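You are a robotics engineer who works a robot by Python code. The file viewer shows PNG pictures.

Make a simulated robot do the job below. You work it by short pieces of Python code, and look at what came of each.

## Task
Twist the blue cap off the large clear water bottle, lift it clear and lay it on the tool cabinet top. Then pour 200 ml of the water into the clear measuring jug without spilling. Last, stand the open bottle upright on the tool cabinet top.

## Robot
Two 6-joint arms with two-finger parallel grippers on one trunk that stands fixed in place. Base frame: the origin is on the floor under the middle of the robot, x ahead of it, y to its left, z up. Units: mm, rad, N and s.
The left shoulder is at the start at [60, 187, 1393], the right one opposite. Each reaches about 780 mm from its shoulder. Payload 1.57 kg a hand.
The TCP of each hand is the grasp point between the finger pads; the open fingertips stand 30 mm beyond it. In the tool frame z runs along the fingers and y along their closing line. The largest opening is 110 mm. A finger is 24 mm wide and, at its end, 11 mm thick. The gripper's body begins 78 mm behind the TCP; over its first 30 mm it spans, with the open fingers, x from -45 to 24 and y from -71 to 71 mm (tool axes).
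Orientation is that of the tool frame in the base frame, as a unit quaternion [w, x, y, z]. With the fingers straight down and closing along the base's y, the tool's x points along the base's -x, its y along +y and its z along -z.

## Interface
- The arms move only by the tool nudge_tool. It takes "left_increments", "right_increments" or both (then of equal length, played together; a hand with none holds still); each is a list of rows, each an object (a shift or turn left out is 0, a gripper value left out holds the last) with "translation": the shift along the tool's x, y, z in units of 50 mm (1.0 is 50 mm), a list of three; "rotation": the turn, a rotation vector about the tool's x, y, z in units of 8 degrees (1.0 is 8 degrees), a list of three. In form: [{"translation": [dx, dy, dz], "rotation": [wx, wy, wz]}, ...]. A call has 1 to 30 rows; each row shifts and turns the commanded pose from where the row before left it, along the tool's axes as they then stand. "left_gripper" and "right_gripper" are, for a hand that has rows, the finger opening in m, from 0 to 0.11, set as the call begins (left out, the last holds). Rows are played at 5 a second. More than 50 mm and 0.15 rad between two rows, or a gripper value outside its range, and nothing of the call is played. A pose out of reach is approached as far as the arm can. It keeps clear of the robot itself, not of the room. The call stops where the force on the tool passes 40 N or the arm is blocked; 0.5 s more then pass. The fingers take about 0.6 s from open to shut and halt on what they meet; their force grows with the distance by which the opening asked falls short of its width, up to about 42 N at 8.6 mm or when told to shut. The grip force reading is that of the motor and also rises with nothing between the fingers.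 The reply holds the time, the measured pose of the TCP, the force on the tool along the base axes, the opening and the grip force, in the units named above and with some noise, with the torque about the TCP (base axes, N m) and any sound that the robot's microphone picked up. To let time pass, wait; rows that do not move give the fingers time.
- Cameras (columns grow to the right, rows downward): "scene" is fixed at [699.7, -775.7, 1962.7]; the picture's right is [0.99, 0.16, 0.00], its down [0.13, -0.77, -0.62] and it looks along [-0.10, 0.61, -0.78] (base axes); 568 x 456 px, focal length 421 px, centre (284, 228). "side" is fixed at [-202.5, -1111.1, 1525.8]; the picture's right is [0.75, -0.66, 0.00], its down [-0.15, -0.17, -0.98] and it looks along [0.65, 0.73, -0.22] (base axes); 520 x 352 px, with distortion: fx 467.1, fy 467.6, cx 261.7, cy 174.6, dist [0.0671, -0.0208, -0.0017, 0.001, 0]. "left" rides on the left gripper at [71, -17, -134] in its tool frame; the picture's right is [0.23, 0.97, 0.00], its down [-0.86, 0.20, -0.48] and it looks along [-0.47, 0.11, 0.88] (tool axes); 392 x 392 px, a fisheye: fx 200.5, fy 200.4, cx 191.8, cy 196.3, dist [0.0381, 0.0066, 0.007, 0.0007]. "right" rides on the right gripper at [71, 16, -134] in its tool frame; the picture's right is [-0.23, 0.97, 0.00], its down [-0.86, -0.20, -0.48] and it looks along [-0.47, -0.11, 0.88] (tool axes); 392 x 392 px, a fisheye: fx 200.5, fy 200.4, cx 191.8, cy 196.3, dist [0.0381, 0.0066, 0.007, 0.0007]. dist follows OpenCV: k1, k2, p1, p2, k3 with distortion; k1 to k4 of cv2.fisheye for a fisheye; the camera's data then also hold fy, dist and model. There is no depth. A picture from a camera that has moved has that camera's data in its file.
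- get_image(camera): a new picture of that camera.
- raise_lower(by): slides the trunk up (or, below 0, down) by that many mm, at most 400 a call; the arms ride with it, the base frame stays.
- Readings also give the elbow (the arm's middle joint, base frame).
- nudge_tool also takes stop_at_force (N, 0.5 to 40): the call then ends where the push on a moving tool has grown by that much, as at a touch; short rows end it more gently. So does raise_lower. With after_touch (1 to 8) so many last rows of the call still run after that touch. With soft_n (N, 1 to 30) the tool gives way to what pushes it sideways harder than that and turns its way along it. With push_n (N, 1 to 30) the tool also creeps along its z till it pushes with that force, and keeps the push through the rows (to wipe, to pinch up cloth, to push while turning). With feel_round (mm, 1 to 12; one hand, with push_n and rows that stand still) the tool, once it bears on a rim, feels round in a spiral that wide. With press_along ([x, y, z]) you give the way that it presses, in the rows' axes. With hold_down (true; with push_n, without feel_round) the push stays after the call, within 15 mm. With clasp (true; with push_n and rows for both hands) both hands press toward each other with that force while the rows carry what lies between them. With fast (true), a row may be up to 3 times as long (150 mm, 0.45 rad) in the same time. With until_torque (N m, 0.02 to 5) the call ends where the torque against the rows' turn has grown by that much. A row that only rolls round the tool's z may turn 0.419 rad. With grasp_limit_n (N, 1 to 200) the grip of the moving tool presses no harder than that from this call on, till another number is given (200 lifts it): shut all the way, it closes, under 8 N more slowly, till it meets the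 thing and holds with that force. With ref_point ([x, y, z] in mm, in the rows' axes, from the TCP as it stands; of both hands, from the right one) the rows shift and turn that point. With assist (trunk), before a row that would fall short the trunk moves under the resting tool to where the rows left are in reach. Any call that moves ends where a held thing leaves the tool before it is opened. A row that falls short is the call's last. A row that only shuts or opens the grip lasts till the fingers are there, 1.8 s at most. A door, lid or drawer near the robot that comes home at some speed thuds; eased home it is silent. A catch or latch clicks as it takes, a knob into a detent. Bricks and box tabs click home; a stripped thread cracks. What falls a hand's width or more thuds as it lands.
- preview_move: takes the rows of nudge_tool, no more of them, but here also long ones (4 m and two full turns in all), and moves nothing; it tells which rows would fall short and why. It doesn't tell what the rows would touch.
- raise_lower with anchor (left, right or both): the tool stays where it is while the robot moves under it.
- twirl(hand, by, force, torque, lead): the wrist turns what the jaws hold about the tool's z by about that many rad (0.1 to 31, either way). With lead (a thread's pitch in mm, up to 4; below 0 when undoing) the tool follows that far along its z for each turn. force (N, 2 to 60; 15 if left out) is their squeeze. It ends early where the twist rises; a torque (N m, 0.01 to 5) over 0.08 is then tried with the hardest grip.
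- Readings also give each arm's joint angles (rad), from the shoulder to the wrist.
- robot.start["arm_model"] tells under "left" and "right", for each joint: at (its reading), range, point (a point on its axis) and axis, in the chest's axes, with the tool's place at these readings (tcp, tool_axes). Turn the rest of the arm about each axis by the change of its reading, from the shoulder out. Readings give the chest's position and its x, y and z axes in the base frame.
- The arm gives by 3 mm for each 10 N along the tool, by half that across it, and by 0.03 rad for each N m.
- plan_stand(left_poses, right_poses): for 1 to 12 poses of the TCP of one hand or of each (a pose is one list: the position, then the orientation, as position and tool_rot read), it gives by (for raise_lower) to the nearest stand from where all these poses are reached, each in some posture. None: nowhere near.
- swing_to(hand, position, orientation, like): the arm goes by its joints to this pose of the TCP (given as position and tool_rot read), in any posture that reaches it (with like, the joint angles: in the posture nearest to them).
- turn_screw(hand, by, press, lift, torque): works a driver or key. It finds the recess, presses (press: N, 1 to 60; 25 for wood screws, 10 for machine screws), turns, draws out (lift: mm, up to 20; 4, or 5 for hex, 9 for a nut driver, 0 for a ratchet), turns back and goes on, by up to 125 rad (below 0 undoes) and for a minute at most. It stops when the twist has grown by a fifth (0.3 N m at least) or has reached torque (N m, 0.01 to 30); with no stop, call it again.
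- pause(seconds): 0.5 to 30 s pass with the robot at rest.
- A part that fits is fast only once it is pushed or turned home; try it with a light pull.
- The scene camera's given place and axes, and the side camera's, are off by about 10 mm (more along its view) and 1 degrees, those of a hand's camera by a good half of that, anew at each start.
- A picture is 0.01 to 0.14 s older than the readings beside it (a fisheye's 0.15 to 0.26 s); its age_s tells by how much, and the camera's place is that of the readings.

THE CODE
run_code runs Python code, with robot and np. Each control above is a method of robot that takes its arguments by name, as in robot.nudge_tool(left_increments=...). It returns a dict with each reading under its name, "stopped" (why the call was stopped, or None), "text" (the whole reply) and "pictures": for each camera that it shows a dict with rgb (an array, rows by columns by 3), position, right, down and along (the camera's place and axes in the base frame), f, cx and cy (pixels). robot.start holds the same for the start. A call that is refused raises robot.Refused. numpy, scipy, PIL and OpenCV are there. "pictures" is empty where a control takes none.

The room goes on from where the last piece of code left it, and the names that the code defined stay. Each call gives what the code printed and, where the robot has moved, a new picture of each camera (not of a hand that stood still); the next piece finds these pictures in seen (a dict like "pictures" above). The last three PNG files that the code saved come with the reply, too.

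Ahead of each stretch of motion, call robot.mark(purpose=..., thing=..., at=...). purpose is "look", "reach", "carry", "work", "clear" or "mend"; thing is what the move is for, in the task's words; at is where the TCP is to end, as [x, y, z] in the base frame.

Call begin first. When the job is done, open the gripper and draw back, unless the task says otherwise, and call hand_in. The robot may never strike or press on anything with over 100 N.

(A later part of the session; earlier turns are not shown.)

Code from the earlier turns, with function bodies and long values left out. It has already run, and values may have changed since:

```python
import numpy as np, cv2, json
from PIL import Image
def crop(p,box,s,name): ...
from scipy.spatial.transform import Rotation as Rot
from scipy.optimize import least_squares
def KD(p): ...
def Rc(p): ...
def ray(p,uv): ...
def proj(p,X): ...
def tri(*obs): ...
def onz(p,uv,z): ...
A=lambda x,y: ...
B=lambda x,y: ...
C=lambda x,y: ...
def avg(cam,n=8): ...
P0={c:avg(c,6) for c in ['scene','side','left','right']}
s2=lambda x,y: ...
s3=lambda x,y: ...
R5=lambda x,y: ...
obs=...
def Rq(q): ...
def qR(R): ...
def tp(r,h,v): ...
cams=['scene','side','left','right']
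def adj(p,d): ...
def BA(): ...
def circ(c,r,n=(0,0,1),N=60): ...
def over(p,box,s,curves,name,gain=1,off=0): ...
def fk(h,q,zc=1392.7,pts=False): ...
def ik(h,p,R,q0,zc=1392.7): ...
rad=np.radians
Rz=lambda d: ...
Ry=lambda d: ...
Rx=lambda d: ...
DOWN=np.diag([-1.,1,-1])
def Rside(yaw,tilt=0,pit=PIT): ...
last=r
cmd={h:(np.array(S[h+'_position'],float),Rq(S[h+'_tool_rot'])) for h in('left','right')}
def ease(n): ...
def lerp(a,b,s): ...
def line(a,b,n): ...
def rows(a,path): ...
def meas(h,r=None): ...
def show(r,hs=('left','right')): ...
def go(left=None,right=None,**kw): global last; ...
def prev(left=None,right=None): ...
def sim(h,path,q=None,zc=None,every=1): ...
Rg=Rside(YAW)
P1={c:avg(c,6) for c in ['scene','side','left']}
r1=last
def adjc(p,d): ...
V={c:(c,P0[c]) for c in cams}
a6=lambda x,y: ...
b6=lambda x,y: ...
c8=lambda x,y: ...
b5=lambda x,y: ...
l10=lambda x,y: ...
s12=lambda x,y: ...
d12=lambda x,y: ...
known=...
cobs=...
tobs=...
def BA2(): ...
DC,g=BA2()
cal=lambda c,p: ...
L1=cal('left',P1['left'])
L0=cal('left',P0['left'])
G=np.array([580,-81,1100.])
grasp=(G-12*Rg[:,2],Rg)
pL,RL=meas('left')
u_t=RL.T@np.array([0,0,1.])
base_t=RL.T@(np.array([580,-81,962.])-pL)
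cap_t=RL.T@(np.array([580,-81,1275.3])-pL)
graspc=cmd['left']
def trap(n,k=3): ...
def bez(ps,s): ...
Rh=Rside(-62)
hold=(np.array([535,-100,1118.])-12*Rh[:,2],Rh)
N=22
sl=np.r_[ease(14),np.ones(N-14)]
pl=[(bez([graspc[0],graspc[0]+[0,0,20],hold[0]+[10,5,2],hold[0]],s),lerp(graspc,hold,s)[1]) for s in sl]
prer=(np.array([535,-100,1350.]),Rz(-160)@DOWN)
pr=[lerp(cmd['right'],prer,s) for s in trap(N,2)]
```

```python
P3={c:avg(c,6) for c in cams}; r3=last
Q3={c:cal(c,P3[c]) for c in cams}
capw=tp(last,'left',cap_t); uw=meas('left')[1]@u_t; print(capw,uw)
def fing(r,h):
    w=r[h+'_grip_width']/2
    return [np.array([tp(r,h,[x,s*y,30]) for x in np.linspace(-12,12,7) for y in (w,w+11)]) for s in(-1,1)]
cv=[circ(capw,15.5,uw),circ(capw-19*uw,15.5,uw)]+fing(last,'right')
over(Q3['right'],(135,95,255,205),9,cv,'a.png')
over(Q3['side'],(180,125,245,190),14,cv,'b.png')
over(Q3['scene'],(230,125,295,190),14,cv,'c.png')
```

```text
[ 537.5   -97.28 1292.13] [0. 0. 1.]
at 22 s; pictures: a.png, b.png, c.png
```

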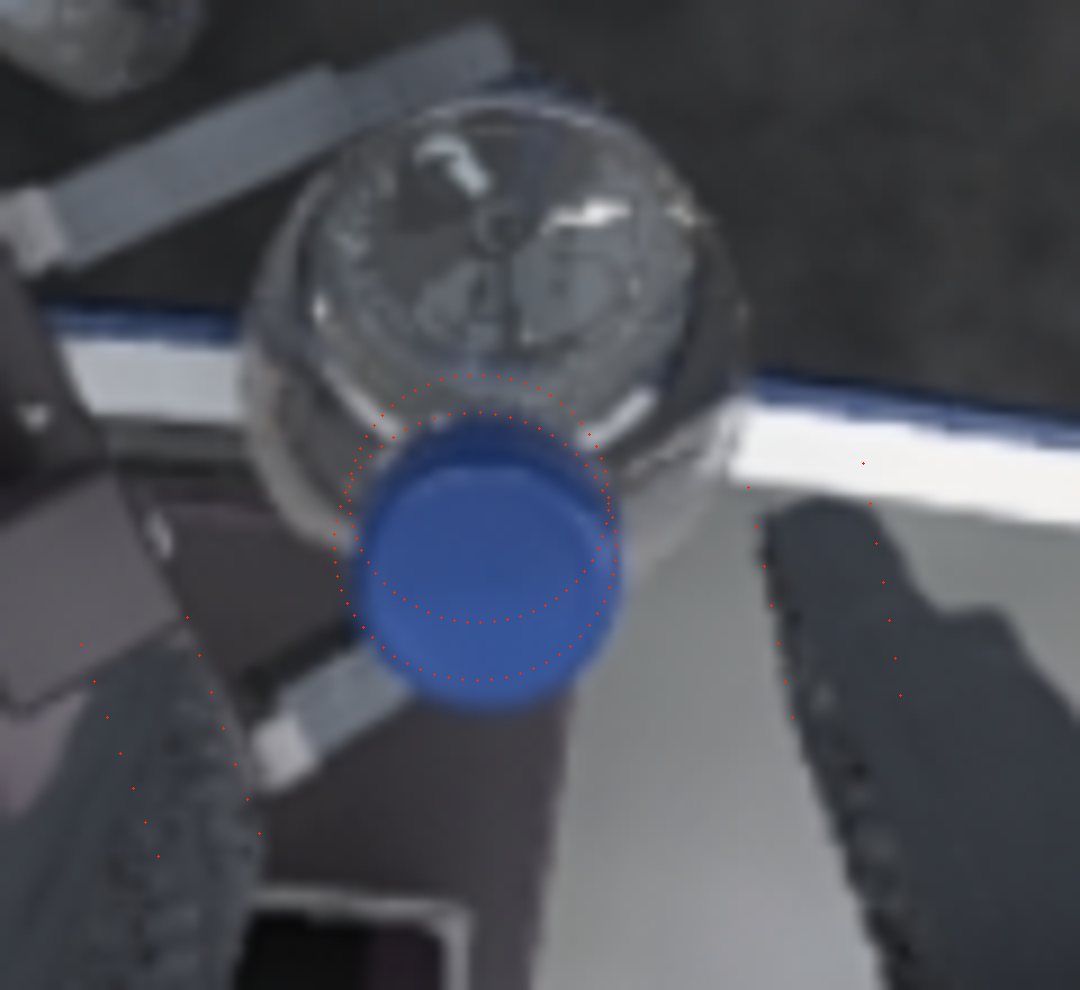

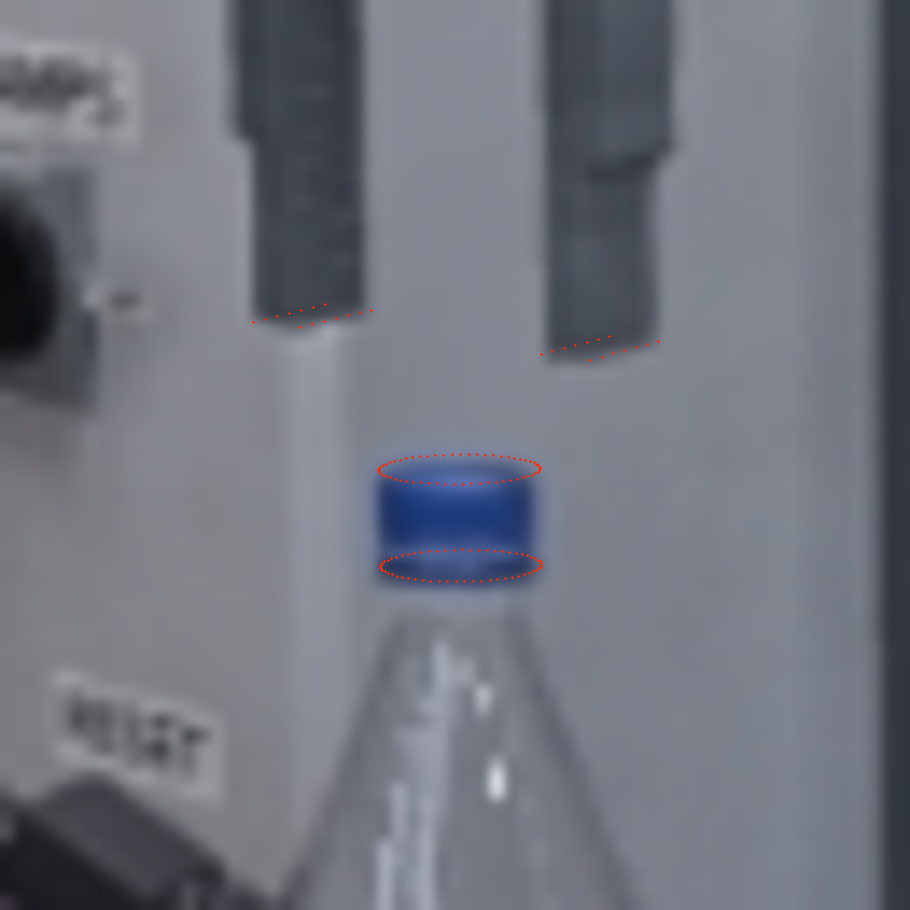

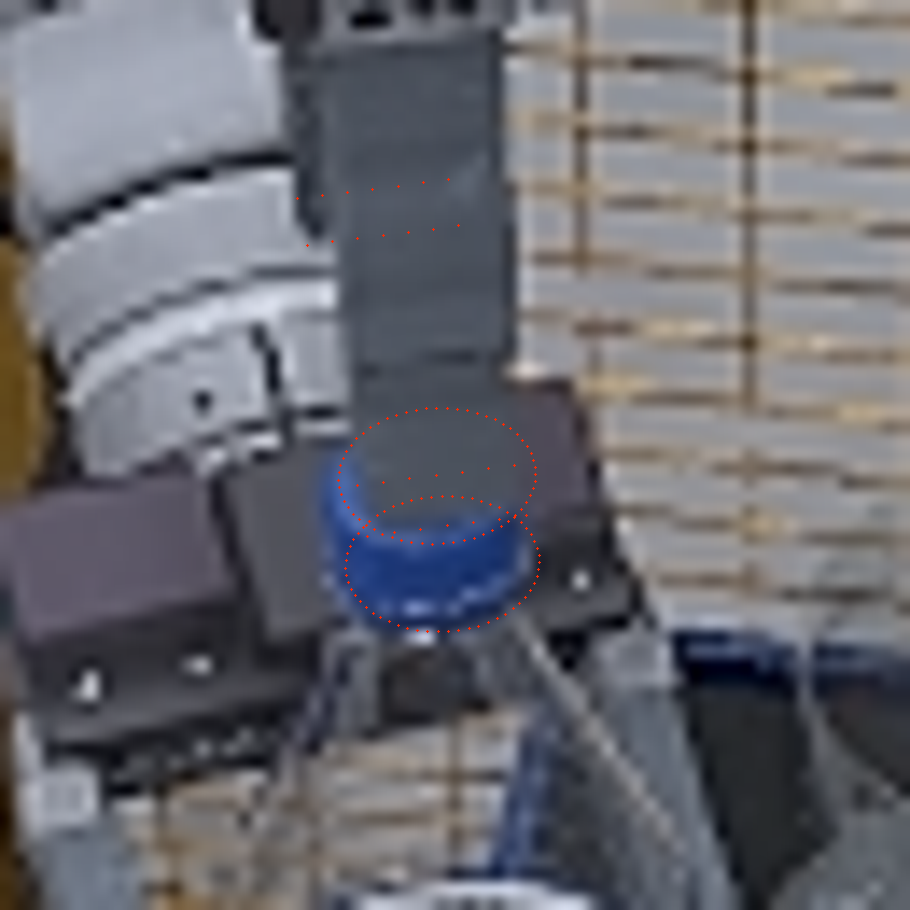

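```python
capg=(np.array([536,-98.5,1307.5]),Rx(-0.25)@Rz(-158)@DOWN)
robot.mark(purpose='reach',thing='blue cap',at=[536,-98.5,1307.5])
go(right=line(cmd['right'],capg,5))
go(right=[cmd['right']],right_gripper=0.0,grasp_limit_n=200)
print(last['text'])
```

```text
t 23.5 stopped None chest [4.1, 0.3, 1392.6] {}
left [ 531.5  -89.3 1125.3] err [1.38 1.52 1.3 ] [-0.04  0.14  0.08] F [0.7, -0.7, -6.1] None T [0.04, 0.04, 0.03] w 87.2 33.1 q [-0.243, 1.148, 0.0, 1.693, 2.135, 0.864, -2.848]
right [ 534.   -99.8 1306.4] err [-2.  -1.3 -1.1] [ 0.21  0.22 -0.1 ] F [-0.5, 0.0, -0.5] None T [0.02, -0.03, 0.02] w 54.7 0.1 q [-0.187, 0.789, 0.0, 0.99, -0.002, 1.363, 2.944]
t 24.5 stopped None chest [4.0, 0.4, 1392.6] {}
left [ 531.3  -89.  1125.4] err [1.18 1.82 1.4 ] [-0.13  0.19  0.03] F [-0.1, 0.3, -5.3] [0.03, 0.26, -5.58] T [0.0, 0.02, 0.03] w 87.2 33.7 q [-0.241, 1.15, 0.0, 1.693, 2.135, 0.866, -2.848]
right [ 534.3  -99.7 1306.9] err [-1.7 -1.2 -0.6] [ 0.18  0.34 -0.1 ] F [0.2, 0.3, 0.0] [-0.13, -0.43, -0.04] T [-0.01, 0.01, -0.01] w 30.5 42.5 q [-0.185, 0.792, 0.0, 0.981, -0.002, 1.37, 2.943]
time: 24.5
left_position: [531.3, -89.0, 1125.4]
left_tool_rot: [0.428, 0.445, 0.743, -0.259]
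left_force: [-0.1, 0.3, -5.3]
left_mean force: [0.03, 0.26, -5.58]
left_ft_torque: [0.0, 0.02, 0.03]
left_grip_width: 87.2
left_finger_force: 33.7
left_joint angles: [-0.241, 1.15, 0.0, 1.693, 2.135, 0.866, -2.848]
left_elbow: [327.7, 125.2, 1478.1]
right_position: [534.3, -99.7, 1306.9]
right_tool_rot: [0.0, 0.982, 0.19, -0.003]
right_force: [0.2, 0.3, 0.0]
right_mean force: [-0.13, -0.43, -0.04]
right_ft_torque: [-0.01, 0.01, -0.01]
right_grip_width: 30.5
right_finger_force: 42.5
right_joint angles: [-0.185, 0.792, 0.0, 0.981, -0.002, 1.37, 2.943]
right_elbow: [282.1, -142.6, 1569.0]
right joints allow a turn about the tool's z of: [0.0, -5.934]
trunk travel left (down, up): [-921.0, 69.0]
chest position: [4.0, 0.4, 1392.6]
chest axes: [[1.0, 0.0, -0.0028], [0.0, 1.0, 0.0003], [0.0028, -0.0003, 1.0]]
at 25 s; pictures: scene, right, side
```

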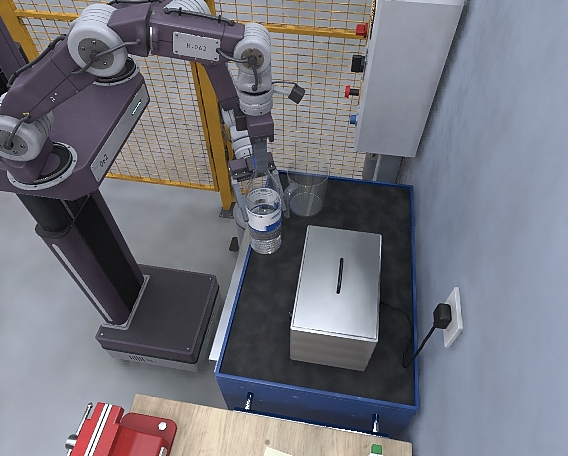

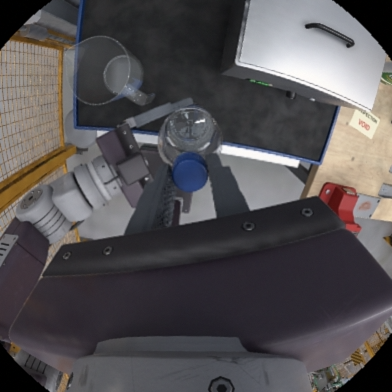

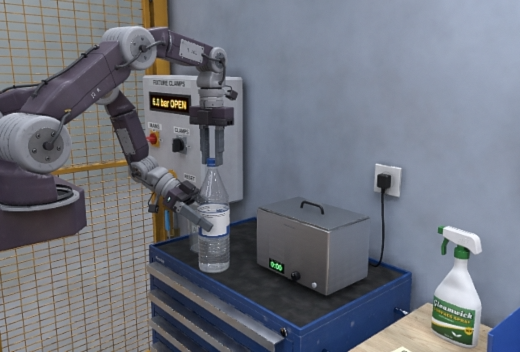

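```python
robot.mark(purpose='work',thing='blue cap',at=[536,-98.5,1310])
c0=cmd['right']; TOT=5.7
pa=[(c0[0]-c0[1][:,2]*3.0*TOT*s/(2*np.pi), c0[1]@Rot.from_rotvec([0,0,-TOT*s]).as_matrix()) for s in trap(22,4)]
prev(right=pa)
try:
    go(right=pa)
except robot.Refused as e:
    print('refused',e)
print(last['text'])
pl_=avg('left',3)
Image.fromarray(np.hstack([P3['left']['rgb'],pl_['rgb']]).astype(np.uint8)).resize((1568,784)).save('a.png')
crop(avg('side',5),(180,125,245,190),14,'b.png')
```

```text
every row is in reach
t 29.2 stopped None chest [4.2, 0.4, 1392.6] {}
left [ 531.4  -89.2 1125.1] err [1.28 1.62 1.1 ] [-0.03  0.24 -0.08] F [0.2, 0.0, -5.5] None T [0.03, 0.03, 0.03] w 87.2 33.3 q [-0.241, 1.15, 0.0, 1.688, 2.122, 0.864, -2.843]
right [ 535.3  -98.2 1310.2] err [-0.7   0.29 -0.02] [-0.08  0.15  0.05] F [-0.4, 0.4, 0.8] None T [-0.01, 0.02, 0.01] w 30.5 41.7 q [-0.19, 0.791, 0.0, 0.97, -0.005, 1.382, -2.751]
time: 29.2
left_position: [531.4, -89.2, 1125.1]
left_tool_rot: [0.427, 0.446, 0.743, -0.259]
left_force: [0.2, 0.0, -5.5]
left_ft_torque: [0.03, 0.03, 0.03]
left_grip_width: 87.2
left_finger_force: 33.3
left_joint angles: [-0.241, 1.15, 0.0, 1.688, 2.122, 0.864, -2.843]
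left_elbow: [328.8, 121.9, 1478.3]
right_position: [535.3, -98.2, 1310.2]
right_tool_rot: [0.003, 0.995, -0.099, -0.001]
right_force: [-0.4, 0.4, 0.8]
right_ft_torque: [-0.01, 0.02, 0.01]
right_grip_width: 30.5
right_finger_force: 41.7
right_joint angles: [-0.19, 0.791, 0.0, 0.97, -0.005, 1.382, -2.751]
right_elbow: [282.0, -144.3, 1572.0]
right joints allow a turn about the tool's z of: [5.76, -0.175]
trunk travel left (down, up): [-921.0, 69.0]
chest position: [4.2, 0.4, 1392.6]
chest axes: [[1.0, 0.0, -0.0029], [0.0, 1.0, 0.0003], [0.0029, -0.0003, 1.0]]
at 29 s; pictures: scene, right, side, a.png, b.png
```

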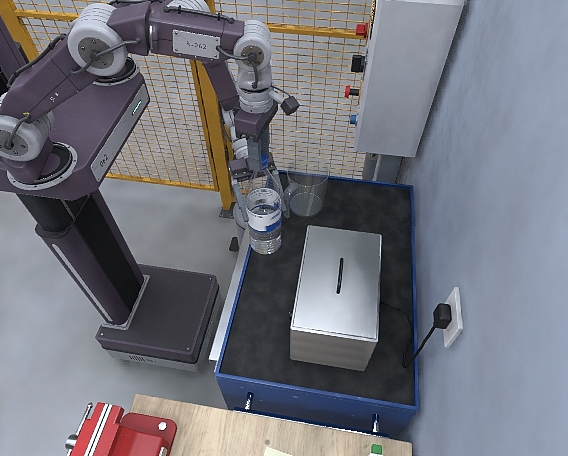

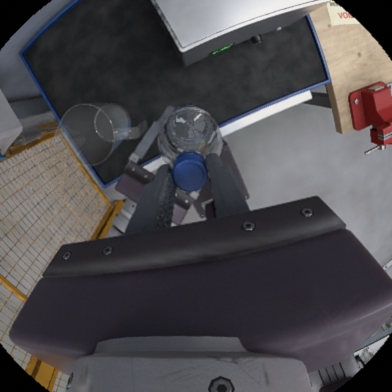

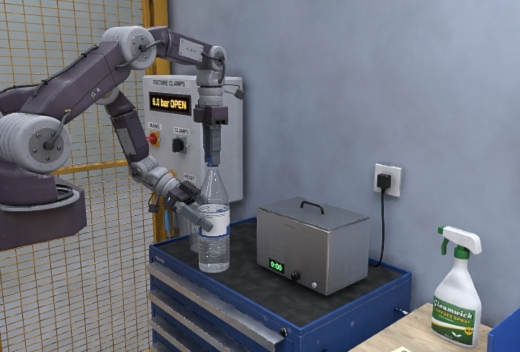

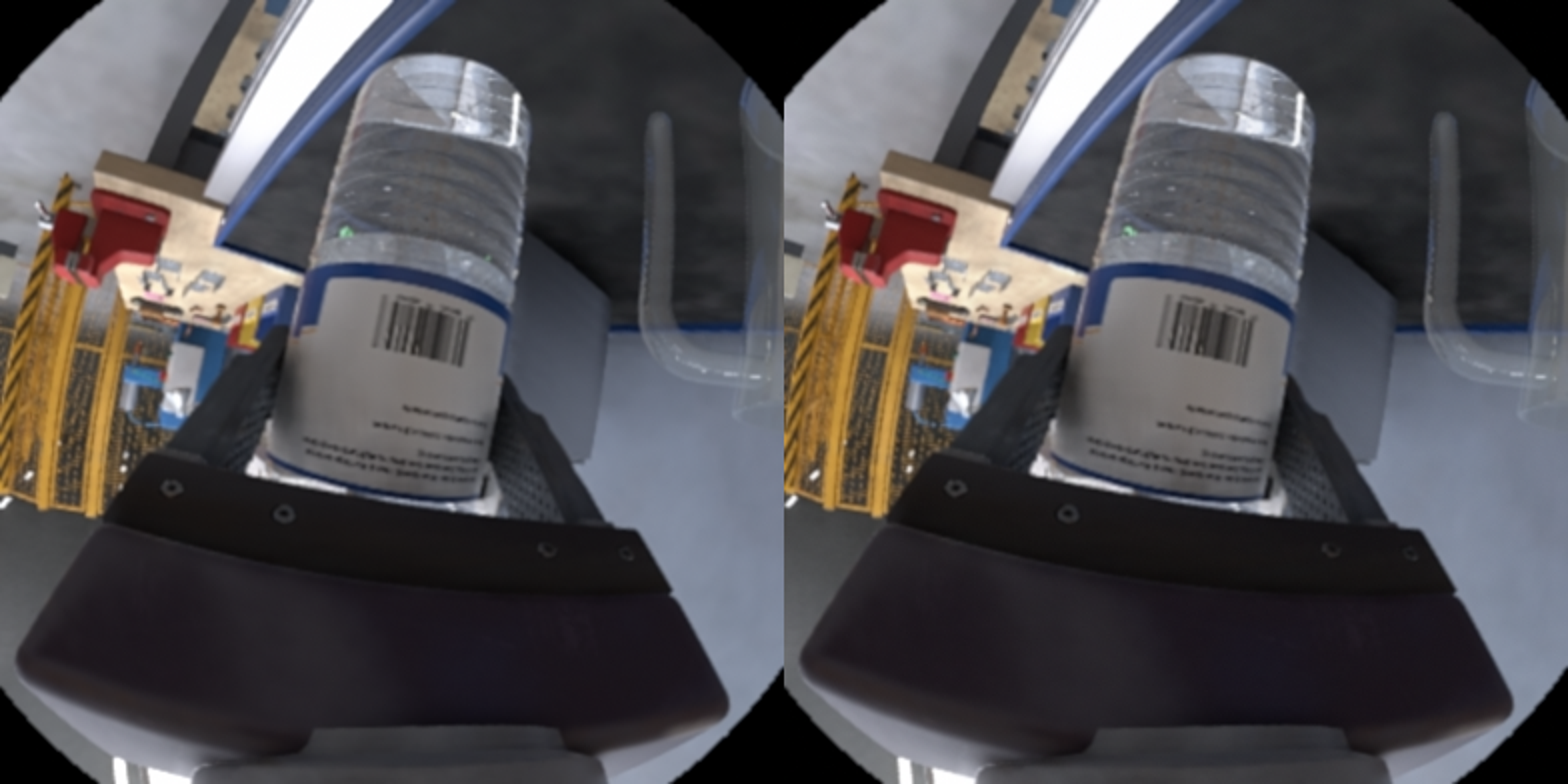

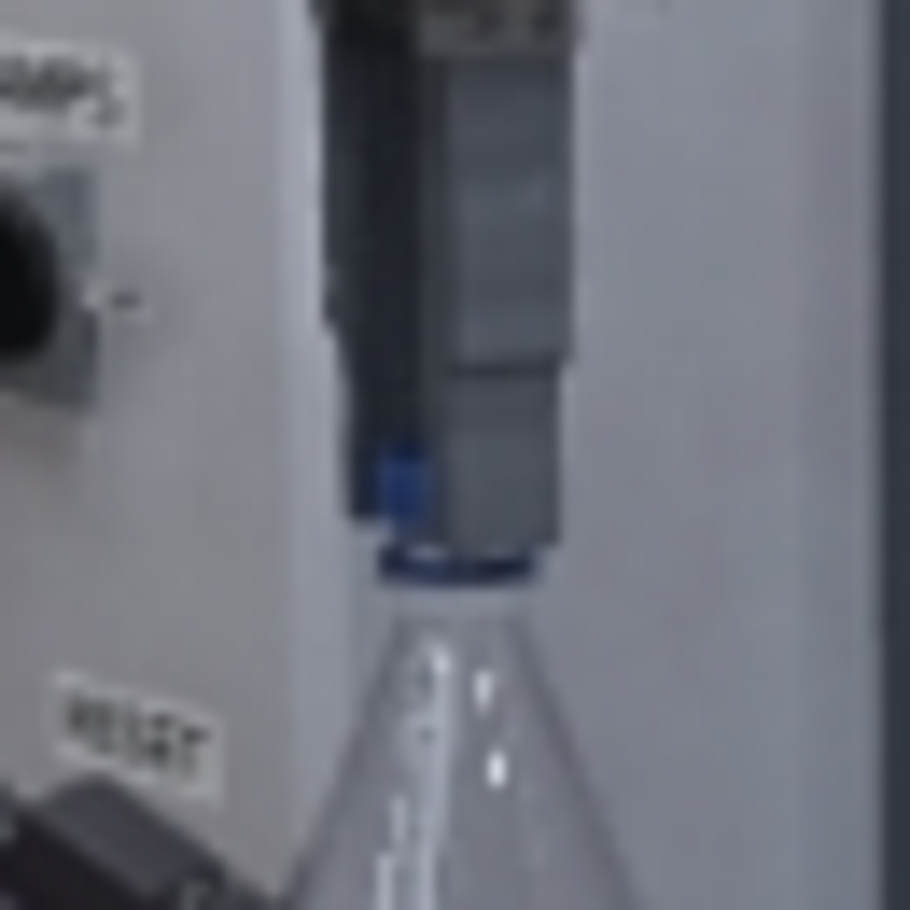

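```python
robot.mark(purpose='work',thing='blue cap',at=[536,-98.5,1335])
c1=cmd['right']
pa=[(c1[0]+[0,0,dz],c1[1]) for dz in (1,2,3,4,5.5,7.5,10,14,18,22,25)]
go(right=pa,stop_at_force=3)
print(last['text'])
crop(avg('side',5),(180,125,245,190),14,'b.png')
```

```text
t 31.8 stopped None chest [3.9, 0.4, 1392.6] {}
left [ 531.1  -89.  1125.4] err [0.98 1.82 1.4 ] [-0.03  0.08  0.3 ] F [0.4, -0.6, -6.3] None T [0.07, 0.06, 0.0] w 87.2 33.1 q [-0.243, 1.15, 0.0, 1.693, 2.135, 0.866, -2.85]
right [ 534.8  -98.5 1335.8] err [-1.2  -0.01  0.58] [ 0.03  0.14 -0.06] F [0.3, -0.5, 0.3] None T [0.01, -0.02, 0.01] w 30.5 41.7 q [-0.188, 0.787, 0.0, 0.878, -0.003, 1.477, -2.749]
time: 31.8
left_position: [531.1, -89.0, 1125.4]
left_tool_rot: [0.429, 0.444, 0.744, -0.257]
left_force: [0.4, -0.6, -6.3]
left_ft_torque: [0.07, 0.06, 0.0]
left_grip_width: 87.2
left_finger_force: 33.1
left_joint angles: [-0.243, 1.15, 0.0, 1.693, 2.135, 0.866, -2.85]
left_elbow: [324.8, 122.9, 1478.5]
right_position: [534.8, -98.5, 1335.8]
right_tool_rot: [0.002, 0.995, -0.1, -0.001]
right_force: [0.3, -0.5, 0.3]
right_ft_torque: [0.01, -0.02, 0.01]
right_grip_width: 30.5
right_finger_force: 41.7
right_joint angles: [-0.188, 0.787, 0.0, 0.878, -0.003, 1.477, -2.749]
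right_elbow: [281.5, -146.2, 1573.3]
right joints allow a turn about the tool's z of: [5.76, -0.175]
trunk travel left (down, up): [-921.0, 69.0]
chest position: [3.9, 0.4, 1392.6]
chest axes: [[1.0, 0.0, -0.0027], [0.0, 1.0, 0.0003], [0.0027, -0.0003, 1.0]]
at 32 s; pictures: scene, right, side, b.png
```

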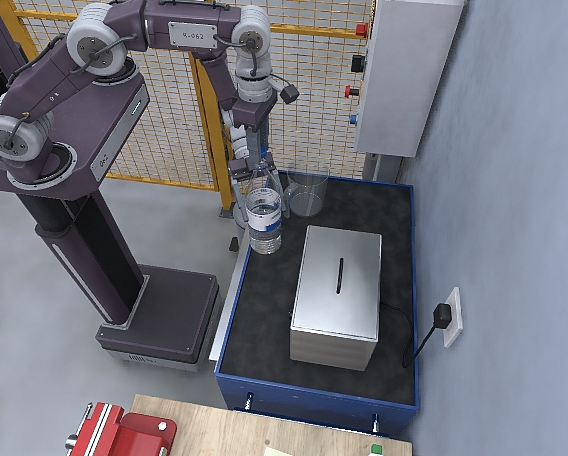

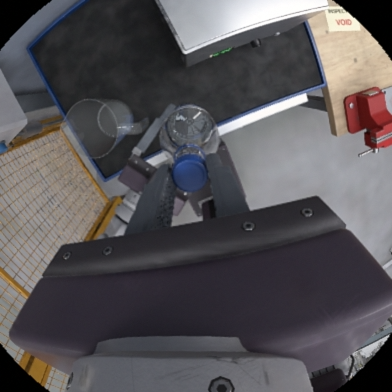

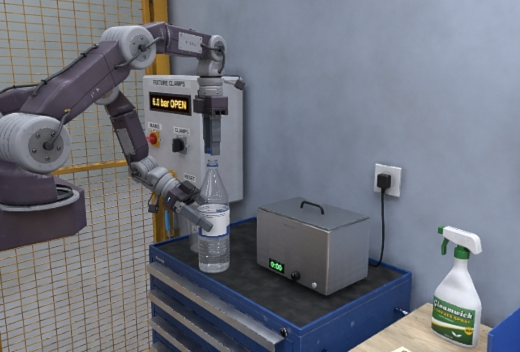

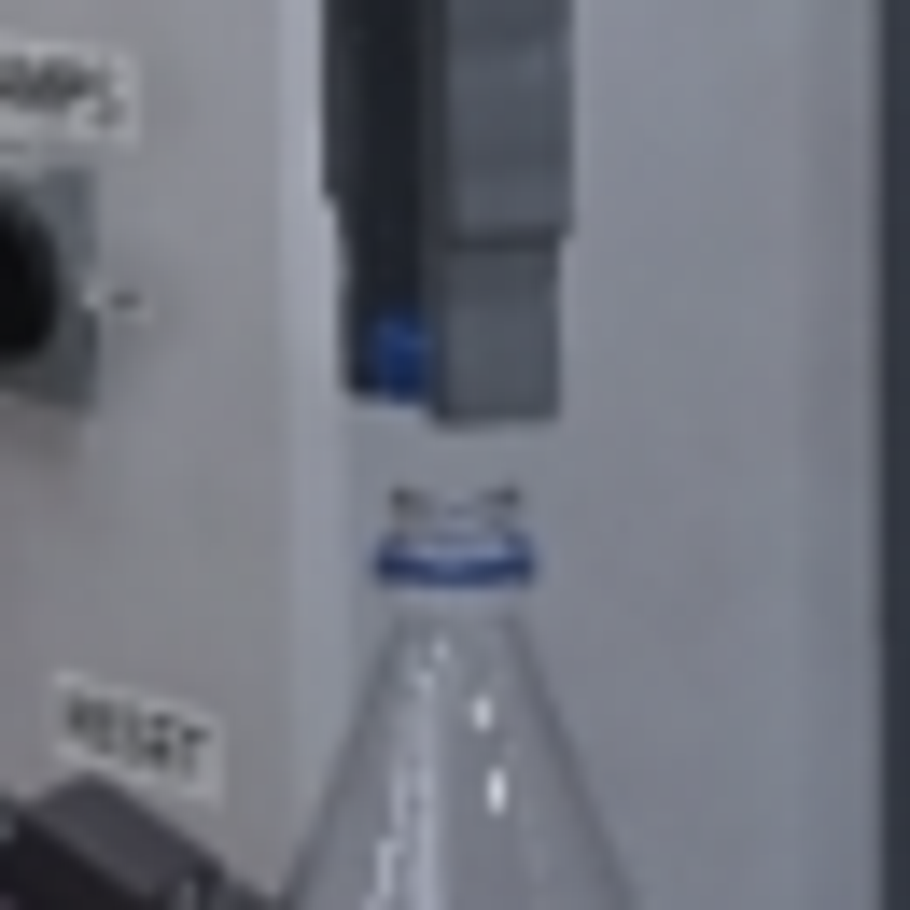

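```python
robot.mark(purpose='carry',thing='blue cap',at=[555,-285,992])
c2=cmd['right']; dn=(np.array([555,-285,1006.]),Rz(100)@DOWN)
pa=[(bez([c2[0],c2[0]+[-5,-130,10],[545,-285,1300],dn[0]],s),lerp(c2,dn,min(1,s*1.15))[1]) for s in trap(20,4)]
print(max(np.linalg.norm(x['translation']) for x in rows(c2,pa)))
if max(np.linalg.norm(x['translation']) for x in rows(c2,pa))<1:
    prev(right=pa)
    go(right=pa)
    if not last['stopped']:
        go(right=[(dn[0]-[0,0,1.5*i],dn[1]) for i in range(1,17)],stop_at_force=2.5)
        print(last['text'])
crop(avg('side',5),(215,240,315,330),10,'b.png')
```

```text
0.8326517438497089
every row is in reach
t 36.8 stopped None chest [4.3, -0.8, 1392.8] {}
left [ 531.2  -89.7 1125.2] err [1.08 1.12 1.2 ] [-0.04  0.14  0.08] F [-0.2, 0.8, -5.3] None T [0.07, 0.03, -0.04] w 87.2 33.9 q [-0.243, 1.15, 0.0, 1.695, 2.135, 0.867, -2.852]
right [ 554.7 -283.2 1005.3] err [-0.3  1.8 -0.7] [-0.18  0.15  0.14] F [0.9, -0.3, -0.1] None T [0.01, -0.04, 0.02] w 30.5 41.9 q [0.192, 1.47, 0.0, 0.812, -0.003, 0.859, -1.937]
t 39.8 stopped stopped in row 13 (right hand): the force on the tool changed by as much as was asked; the commanded pose now lies on the row's line, as far along as the tool got chest [4.7, -0.8, 1392.8] {}
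left [ 531.6  -89.6 1125. ] err [1.48 1.22 1.  ] [-0.04  0.14  0.08] F [-1.4, 0.3, -5.5] None T [0.05, 0.05, -0.05] w 87.2 33.6 q [-0.241, 1.15, 0.0, 1.695, 2.135, 0.867, -2.852]
right [ 555.6 -284.3  990.8] err [0. 0. 0.] [0. 0. 0.] F [0.3, 0.2, -0.1] None T [-0.01, 0.04, 0.0] w 30.5 41.7 q [0.194, 1.525, 0.0, 0.75, -0.002, 0.866, -1.939]
time: 39.8
left_position: [531.6, -89.6, 1125.0]
left_tool_rot: [0.428, 0.445, 0.743, -0.258]
left_force: [-1.4, 0.3, -5.5]
left_ft_torque: [0.05, 0.05, -0.05]
left_grip_width: 87.2
left_finger_force: 33.6
left_joint angles: [-0.241, 1.15, 0.0, 1.695, 2.135, 0.867, -2.852]
left_elbow: [324.8, 122.9, 1478.5]
right_position: [555.6, -284.3, 990.8]
right_tool_rot: [0.002, 0.767, -0.642, 0.0]
right_force: [0.3, 0.2, -0.1]
right_ft_torque: [-0.01, 0.04, 0.0]
right_grip_width: 30.5
right_finger_force: 41.7
right_joint angles: [0.194, 1.525, 0.0, 0.75, -0.002, 0.866, -1.939]
right_elbow: [340.2, -242.9, 1372.1]
right joints allow a turn about the tool's z of: [4.887, -1.047]
trunk travel left (down, up): [-921.0, 69.0]
chest position: [4.7, -0.8, 1392.8]
chest axes: [[1.0, 0.0, -0.0033], [0.0, 1.0, 0.0009], [0.0033, -0.0009, 1.0]]
stopped in row 13 (right hand): the force on the tool changed by as much as was asked; the commanded pose now lies on the row's line, as far along as the tool got
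at 40 s; pictures: scene, right, side, b.png
```

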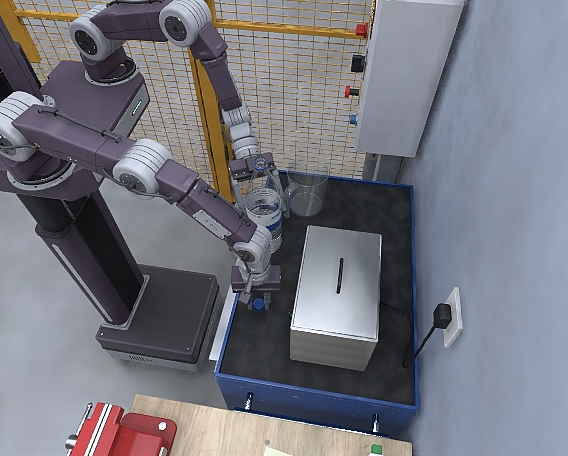

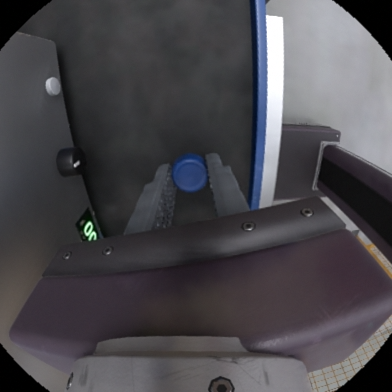

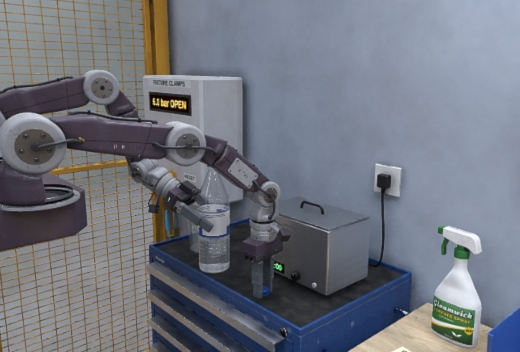

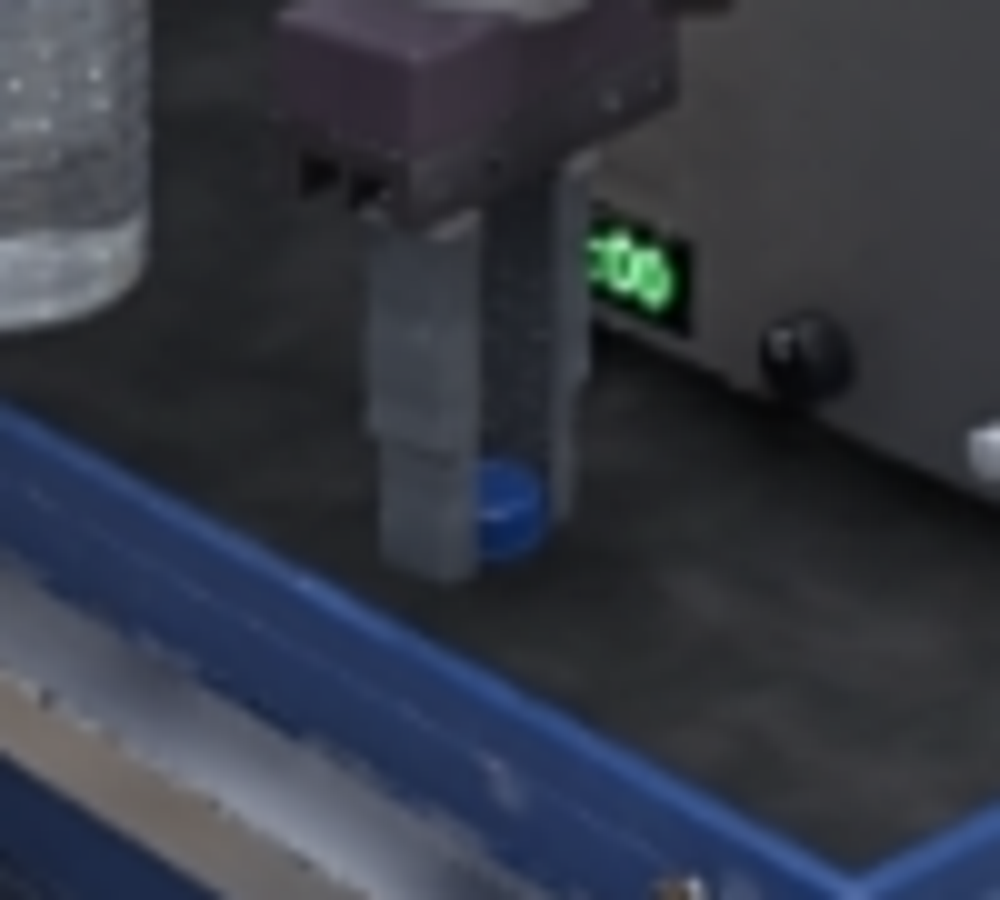

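```python
robot.mark(purpose='clear',thing='blue cap',at=[550,-310,1110])
go(right=[cmd['right']],right_gripper=0.055)
c3=cmd['right']
go(right=[(bez([c3[0],c3[0]+[0,0,70],[550,-310,1110]],s),c3[1]) for s in ease(7)])
W=[]
def weigh(s,tag=''):
    global last
    last=robot.pause(seconds=s); W.append((last['time'],s,last['left_mean force'],last['right_mean force'],tag))
    print(last['time'],s,tag,'L',last['left_mean force'],'R',last['right_mean force'],'T',last['left_ft_torque']); return -last['left_mean force'][2]
for i in range(3): weigh(5,'full')
P4={c:avg(c,8) for c in ['scene','side','left']}; r4=last
crop(P4['side'],(175,150,255,280),8,'a.png')
crop(P4['scene'],(230,140,350,265),8,'b.png')
```

```text
t 40.4 stopped None chest [3.9, -0.8, 1392.9] {}
left [ 531.   -89.7 1125.4] err [0.88 1.12 1.4 ] [-0.04  0.14  0.08] F [-0.3, -0.4, -6.1] [-0.11, -0.07, -5.57] T [0.07, 0.04, 0.01] w 87.2 32.5 q [-0.243, 1.15, 0.0, 1.693, 2.135, 0.867, -2.85]
right [ 554.7 -285.2  989.4] err [-0.9 -0.9 -1.4] [ 0.16  0.01 -0.  ] F [-0.5, 0.1, 2.0] [-0.19, -0.51, 0.72] T [0.01, -0.06, -0.02] w 55.4 0.0 q [0.194, 1.527, 0.0, 0.745, -0.002, 0.867, -1.939]
t 42.2 stopped None chest [4.1, -1.0, 1392.8] {}
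left [ 530.8  -91.2 1125.2] err [ 0.68 -0.38  1.2 ] [-0.04  0.14  0.08] F [-0.1, 0.5, -5.6] None T [0.06, 0.03, -0.02] w 87.2 33.5 q [-0.243, 1.15, 0.0, 1.695, 2.135, 0.867, -2.852]
right [ 547.7 -310.9 1109.1] err [-2.3 -0.9 -0.9] [ 0.16  0.01 -0.  ] F [1.0, -0.1, 0.1] None T [0.02, 0.02, -0.02] w 55.7 0.1 q [0.246, 1.169, 0.0, 1.028, -0.002, 0.944, -1.993]
47.2 5 full L [-0.07, 0.04, -5.65] R [0.04, 0.0, -0.01] T [0.06, 0.04, -0.02]
52.2 5 full L [-0.03, -0.05, -5.7] R [0.09, 0.01, 0.09] T [0.05, 0.02, 0.0]
57.2 5 full L [-0.07, 0.1, -5.47] R [0.0, -0.01, -0.04] T [0.1, 0.05, 0.0]
at 57 s; pictures: scene, right, side, a.png, b.png
```

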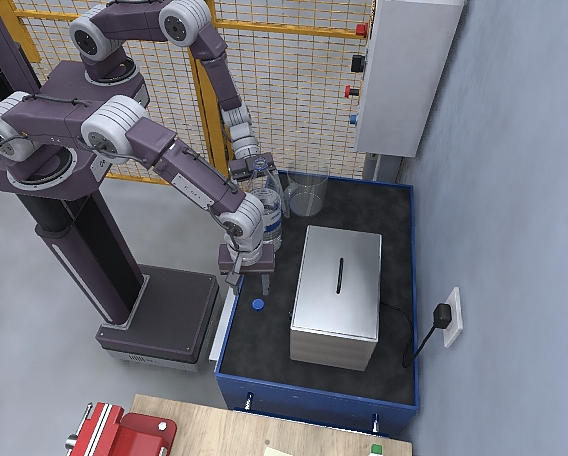

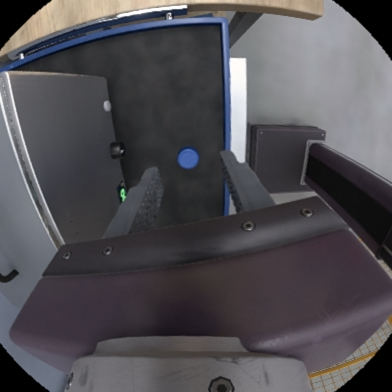

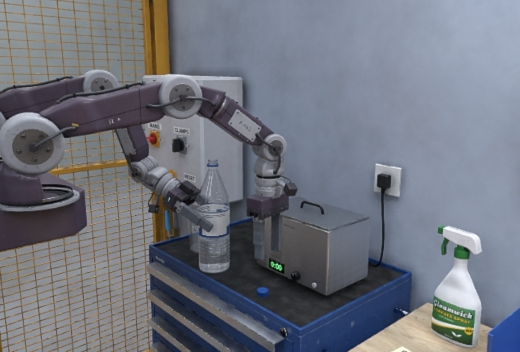

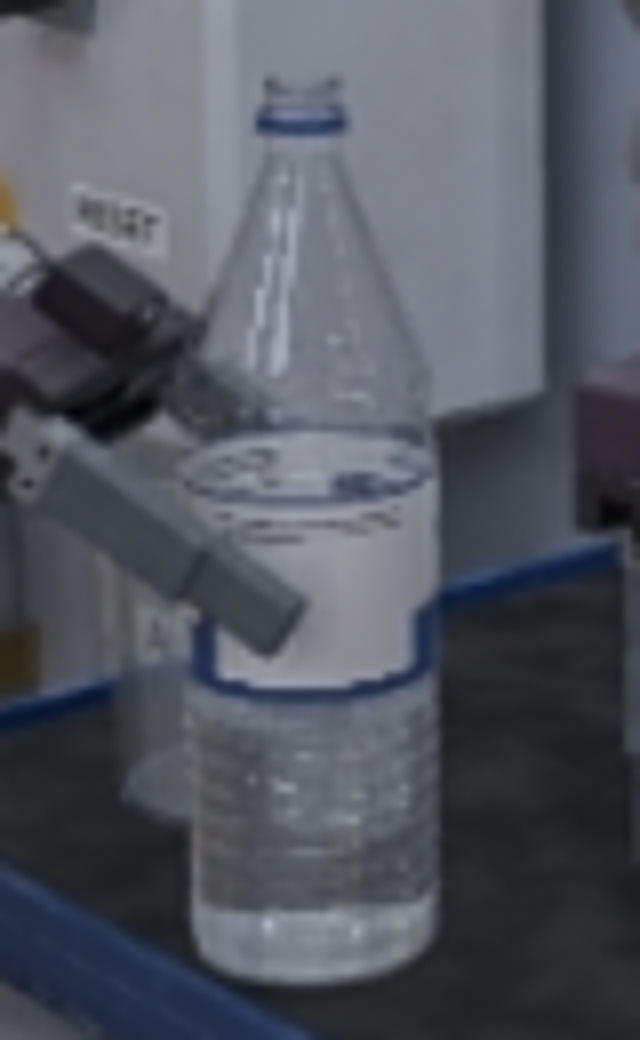

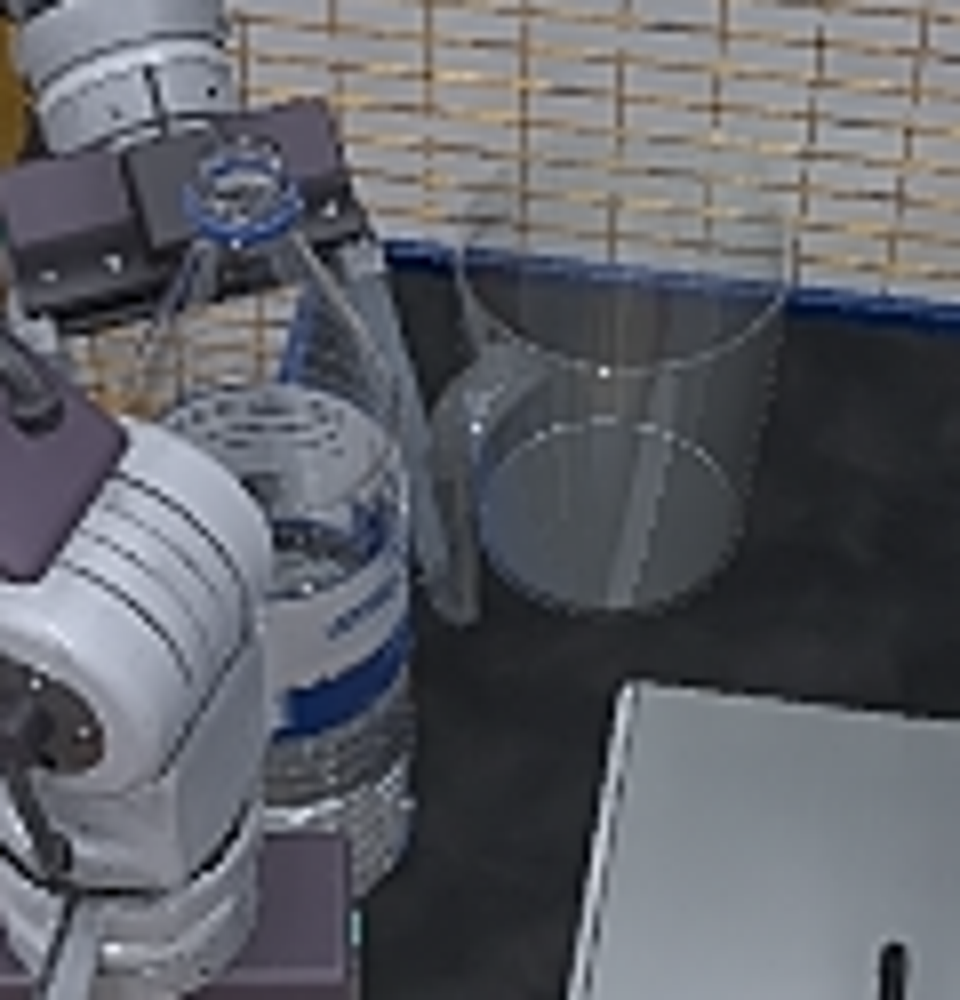

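```python
HL=311.
def rin(h): return np.interp(h,[0,8,205,287,HL],[37,43.5,43.5,11.5,10.8])
def rout(h): return np.interp(h,[0,8,205,287,290,300,301,HL],[40,44.5,44.5,13,17,17,14,14])
hh,xx=np.meshgrid(np.arange(.5,HL,1.),np.arange(-44,44,.1),indexing='ij')
ww=2*np.sqrt(np.clip(rin(hh)**2-xx**2,0,None))*.1/1000
def Vol(t,head=0):
    t=rad(t); z=(hh-HL)*np.cos(t)+(xx+10.8)*np.sin(t); m=z<head
    return ww[m].sum(), (ww*hh)[m].sum()/ww[m].sum()
for t in (80,82,84,85,86,87,88,89,90,91,92,93,94,96): print(t,np.round(Vol(t)),round(Vol(t,3)[0]),round(Vol(t,6)[0]))
mouth_t=cap_t-2.5*u_t+[0,-1,0]
J=np.array([627.,72,1105]); PY=-65; dP=Rz(PY)@np.array([0,1.,0])
def pourpose(t,dz=0,back=20):
    R=Rside(PY,t); m=J-back*dP+[0,0,32+dz]; return (m-R@mouth_t,R)
def tilt_of(R): return np.degrees(np.arccos((R@u_t)[2]))
jp=np.vstack([circ(J,60),circ(J-[0,0,50],56),circ(J-[0,0,100],53),np.linspace([597,22,1101],[577,-10,1098],8),np.linspace([575,-12,1095],[575,-12,990],10)])
def clear(po):
    p,R=po; u=R@u_t; b=p+R@mouth_t-HL*u
    h=(jp-b)@u; rr=np.linalg.norm(jp-b-np.outer(h,u),axis=1); hs=np.arange(0,HL,2.)
    d=np.sqrt((h[:,None]-hs)**2+np.clip(rr[:,None]-rout(hs),0,None)**2).min()
    gp=np.array([[x,y,z] for x in(-12,12) for y in(-62,62) for z in np.linspace(-78,30,8)]+[[x,y,z] for x in(-45,0,24) for y in np.linspace(-71,71,7) for z in(-78,-110)])@R.T+p
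    return round(d), round(np.linalg.norm(gp[:,None]-jp,axis=2).min()), round(circ(b,44,u)[:,2].min()), b.round(), (b+HL*u).round()
h0=cmd['left']; e0=pourpose(78,dz=8)
pa=[(bez([h0[0],h0[0]+[-40,0,30],e0[0]+[-10,-15,25],e0[0]],s),lerp(h0,e0,s)[1]) for s in ease(26)]
for po in pa[::3]+[e0,pourpose(85),pourpose(90),pourpose(94)]: print(round(tilt_of(po[1]),1),po[0],clear(po))
sim('left',pa+[pourpose(85),pourpose(94)],every=5); prev(left=pa+[pourpose(85),pourpose(92),pourpose(97)])
```

```text
80 [1137.  109.] 1189 1237
82 [1023.  109.] 1084 1143
84 [894. 109.] 959 1023
85 [825. 110.] 892 958
86 [756. 111.] 823 890
87 [686. 112.] 753 821
88 [615. 114.] 683 751
89 [546. 116.] 612 680
90 [476. 119.] 542 609
91 [410. 123.] 474 540
92 [345. 127.] 407 472
93 [284. 133.] 343 406
94 [226. 141.] 282 342
96 [128. 165.] 174 226
0.4 [ 529.6   -90.82 1124.39] (52, 39, 977, array([ 535., -101.,  978.]), array([ 535.,  -99., 1289.]))
4.9 [ 522.47  -89.88 1129.16] (57, 41, 979, array([ 517., -105.,  983.]), array([ 540.,  -92., 1293.]))
13.9 [ 508.89  -83.97 1135.72] (63, 42, 983, array([ 483., -109.,  993.]), array([ 549.,  -75., 1295.]))
25.7 [ 492.    -69.77 1139.53] (67, 48, 988, array([ 440., -108., 1007.]), array([ 561.,  -47., 1287.]))
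39.0 [ 475.75  -48.7  1138.21] (64, 52, 996, array([ 398.,  -99., 1024.]), array([ 574.,  -12., 1266.]))
52.2 [ 463.84  -26.33 1132.11] (52, 35, 1007, array([ 364.,  -86., 1042.]), array([ 586.,   21., 1232.]))
64.1 [ 458.13   -8.79 1123.63] (43, 39, 1019, array([ 344.,  -75., 1059.]), array([ 596.,   45., 1195.]))
73.0 [ 457.58    1.04 1115.85] (22, 49, 1031, array([ 336.,  -69., 1073.]), array([ 604.,   59., 1163.]))
77.6 [ 458.76    4.47 1111.49] (9, 49, 1037, array([ 334.,  -66., 1080.]), array([ 609.,   63., 1146.]))
78.0 [ 458.88    4.67 1111.17] (8, 49, 1037, array([ 334.,  -66., 1080.]), array([ 609.,   64., 1145.]))
85.0 [ 456.23    3.43 1123.02] (8, 58, 1066, array([ 329.,  -69., 1110.]), array([ 609.,   64., 1137.]))
90.0 [ 455.69    3.18 1137.34] (12, 61, 1093, array([ 328.,  -69., 1137.]), array([ 609.,   64., 1137.]))
94.0 [ 456.08    3.36 1148.8 ] (15, 63, 1115, array([ 328.,  -69., 1159.]), array([ 609.,   64., 1137.]))
0 [ 529.6   -90.82 1124.39] [-0.25  1.16  0.    1.67  2.13  0.86 -2.84] 0.0 0.17
5 [ 513.96  -86.77 1133.64] [-0.21  1.14  0.    1.68  1.96  0.9  -2.59] 0.0 0.41
10 [ 486.31  -63.3  1139.7 ] [-0.1   1.17  0.    1.65  1.68  1.05 -2.19] 0.0 0.81
15 [ 463.84  -26.33 1132.11] [ 0.04  1.31  0.    1.5   1.45  1.28 -1.81] 0.0 0.73
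20 [ 457.37   -1.39 1118.18] [ 0.12  1.5   0.    1.25  1.34  1.48 -1.48] 0.0 0.53
25 [ 458.88    4.67 1111.17] [ 0.14  1.61  0.    1.1   1.33  1.57 -1.32] 0.0 0.44
27 [ 456.08    3.36 1148.8 ] [ 0.14  1.59  0.    1.12  1.38  1.69 -1.08] 0.0 0.31
every row is in reach
at 57 s; pictures: scene, side
```

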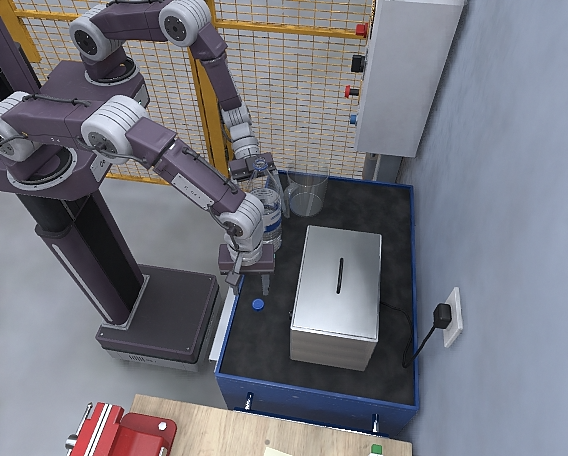

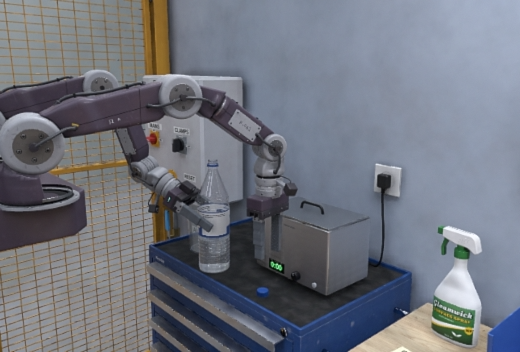

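```python
def pp(t): return pourpose(t,dz=float(np.interp(t,[78,82,88,95],[17,12,4,2])))
e0=pp(82)
pa=[(bez([h0[0],h0[0]+[-40,0,30],e0[0]+[-10,-15,20],e0[0]],s),lerp(h0,e0,s)[1]) for s in ease(28)]
print(min(clear(po)[0] for po in pa))
robot.mark(purpose='carry',thing='large clear water bottle',at=[float(v) for v in e0[0]])
go(left=pa)
weigh(6,'full82')
P5={c:avg(c,8) for c in ['scene','side','left']}; r5=last
def bcurves():
    p,R=meas('left'); u=R@u_t; m=p+R@mouth_t
    return [circ(m-(HL-h)*u,r,u,30) for h,r in [(HL,13),(HL-16,15.5),(175,44.3),(104,44.3),(2,41)]]+[circ(J,59,N=40)]
print(tilt_of(meas('left')[1]),tp(last,'left',mouth_t))
over(cal('side',P5['side']),(120,170,240,270),9,bcurves(),'a.png')
over(cal('scene',P5['scene']),(160,120,350,240),6,bcurves(),'b.png')
Image.fromarray(np.hstack([P4['left']['rgb'],P5['left']['rgb']]).astype(np.uint8)).resize((1568,784)).save('c.png')
```

```text
16
t 63.0 stopped None chest [3.1, -1.6, 1392.8] {}
left [ 458.2    3.1 1128.7] err [ 1.1  -0.73  2.23] [0.01 0.03 0.37] F [-0.9, -0.5, -5.9] None T [0.16, -0.19, -0.03] w 87.2 33.6 q [0.141, 1.557, 0.0, 1.171, 1.346, 1.593, -1.292]
right [ 547.6 -310.  1108.2] err [-2.4  0.  -1.8] [ 0.15  0.18 -0.  ] F [0.0, 0.5, -0.5] None T [-0.02, -0.01, 0.02] w 55.7 0.1 q [0.246, 1.168, 0.0, 1.028, -0.002, 0.944, -1.993]
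69.0 6 full82 L [-0.09, 0.0, -5.64] R [-0.12, 0.13, -0.17] T [0.17, -0.24, -0.04]
82.2176036145746 [ 609.88   62.99 1150.08]
at 69 s; pictures: scene, left, side, a.png, b.png, c.png
```

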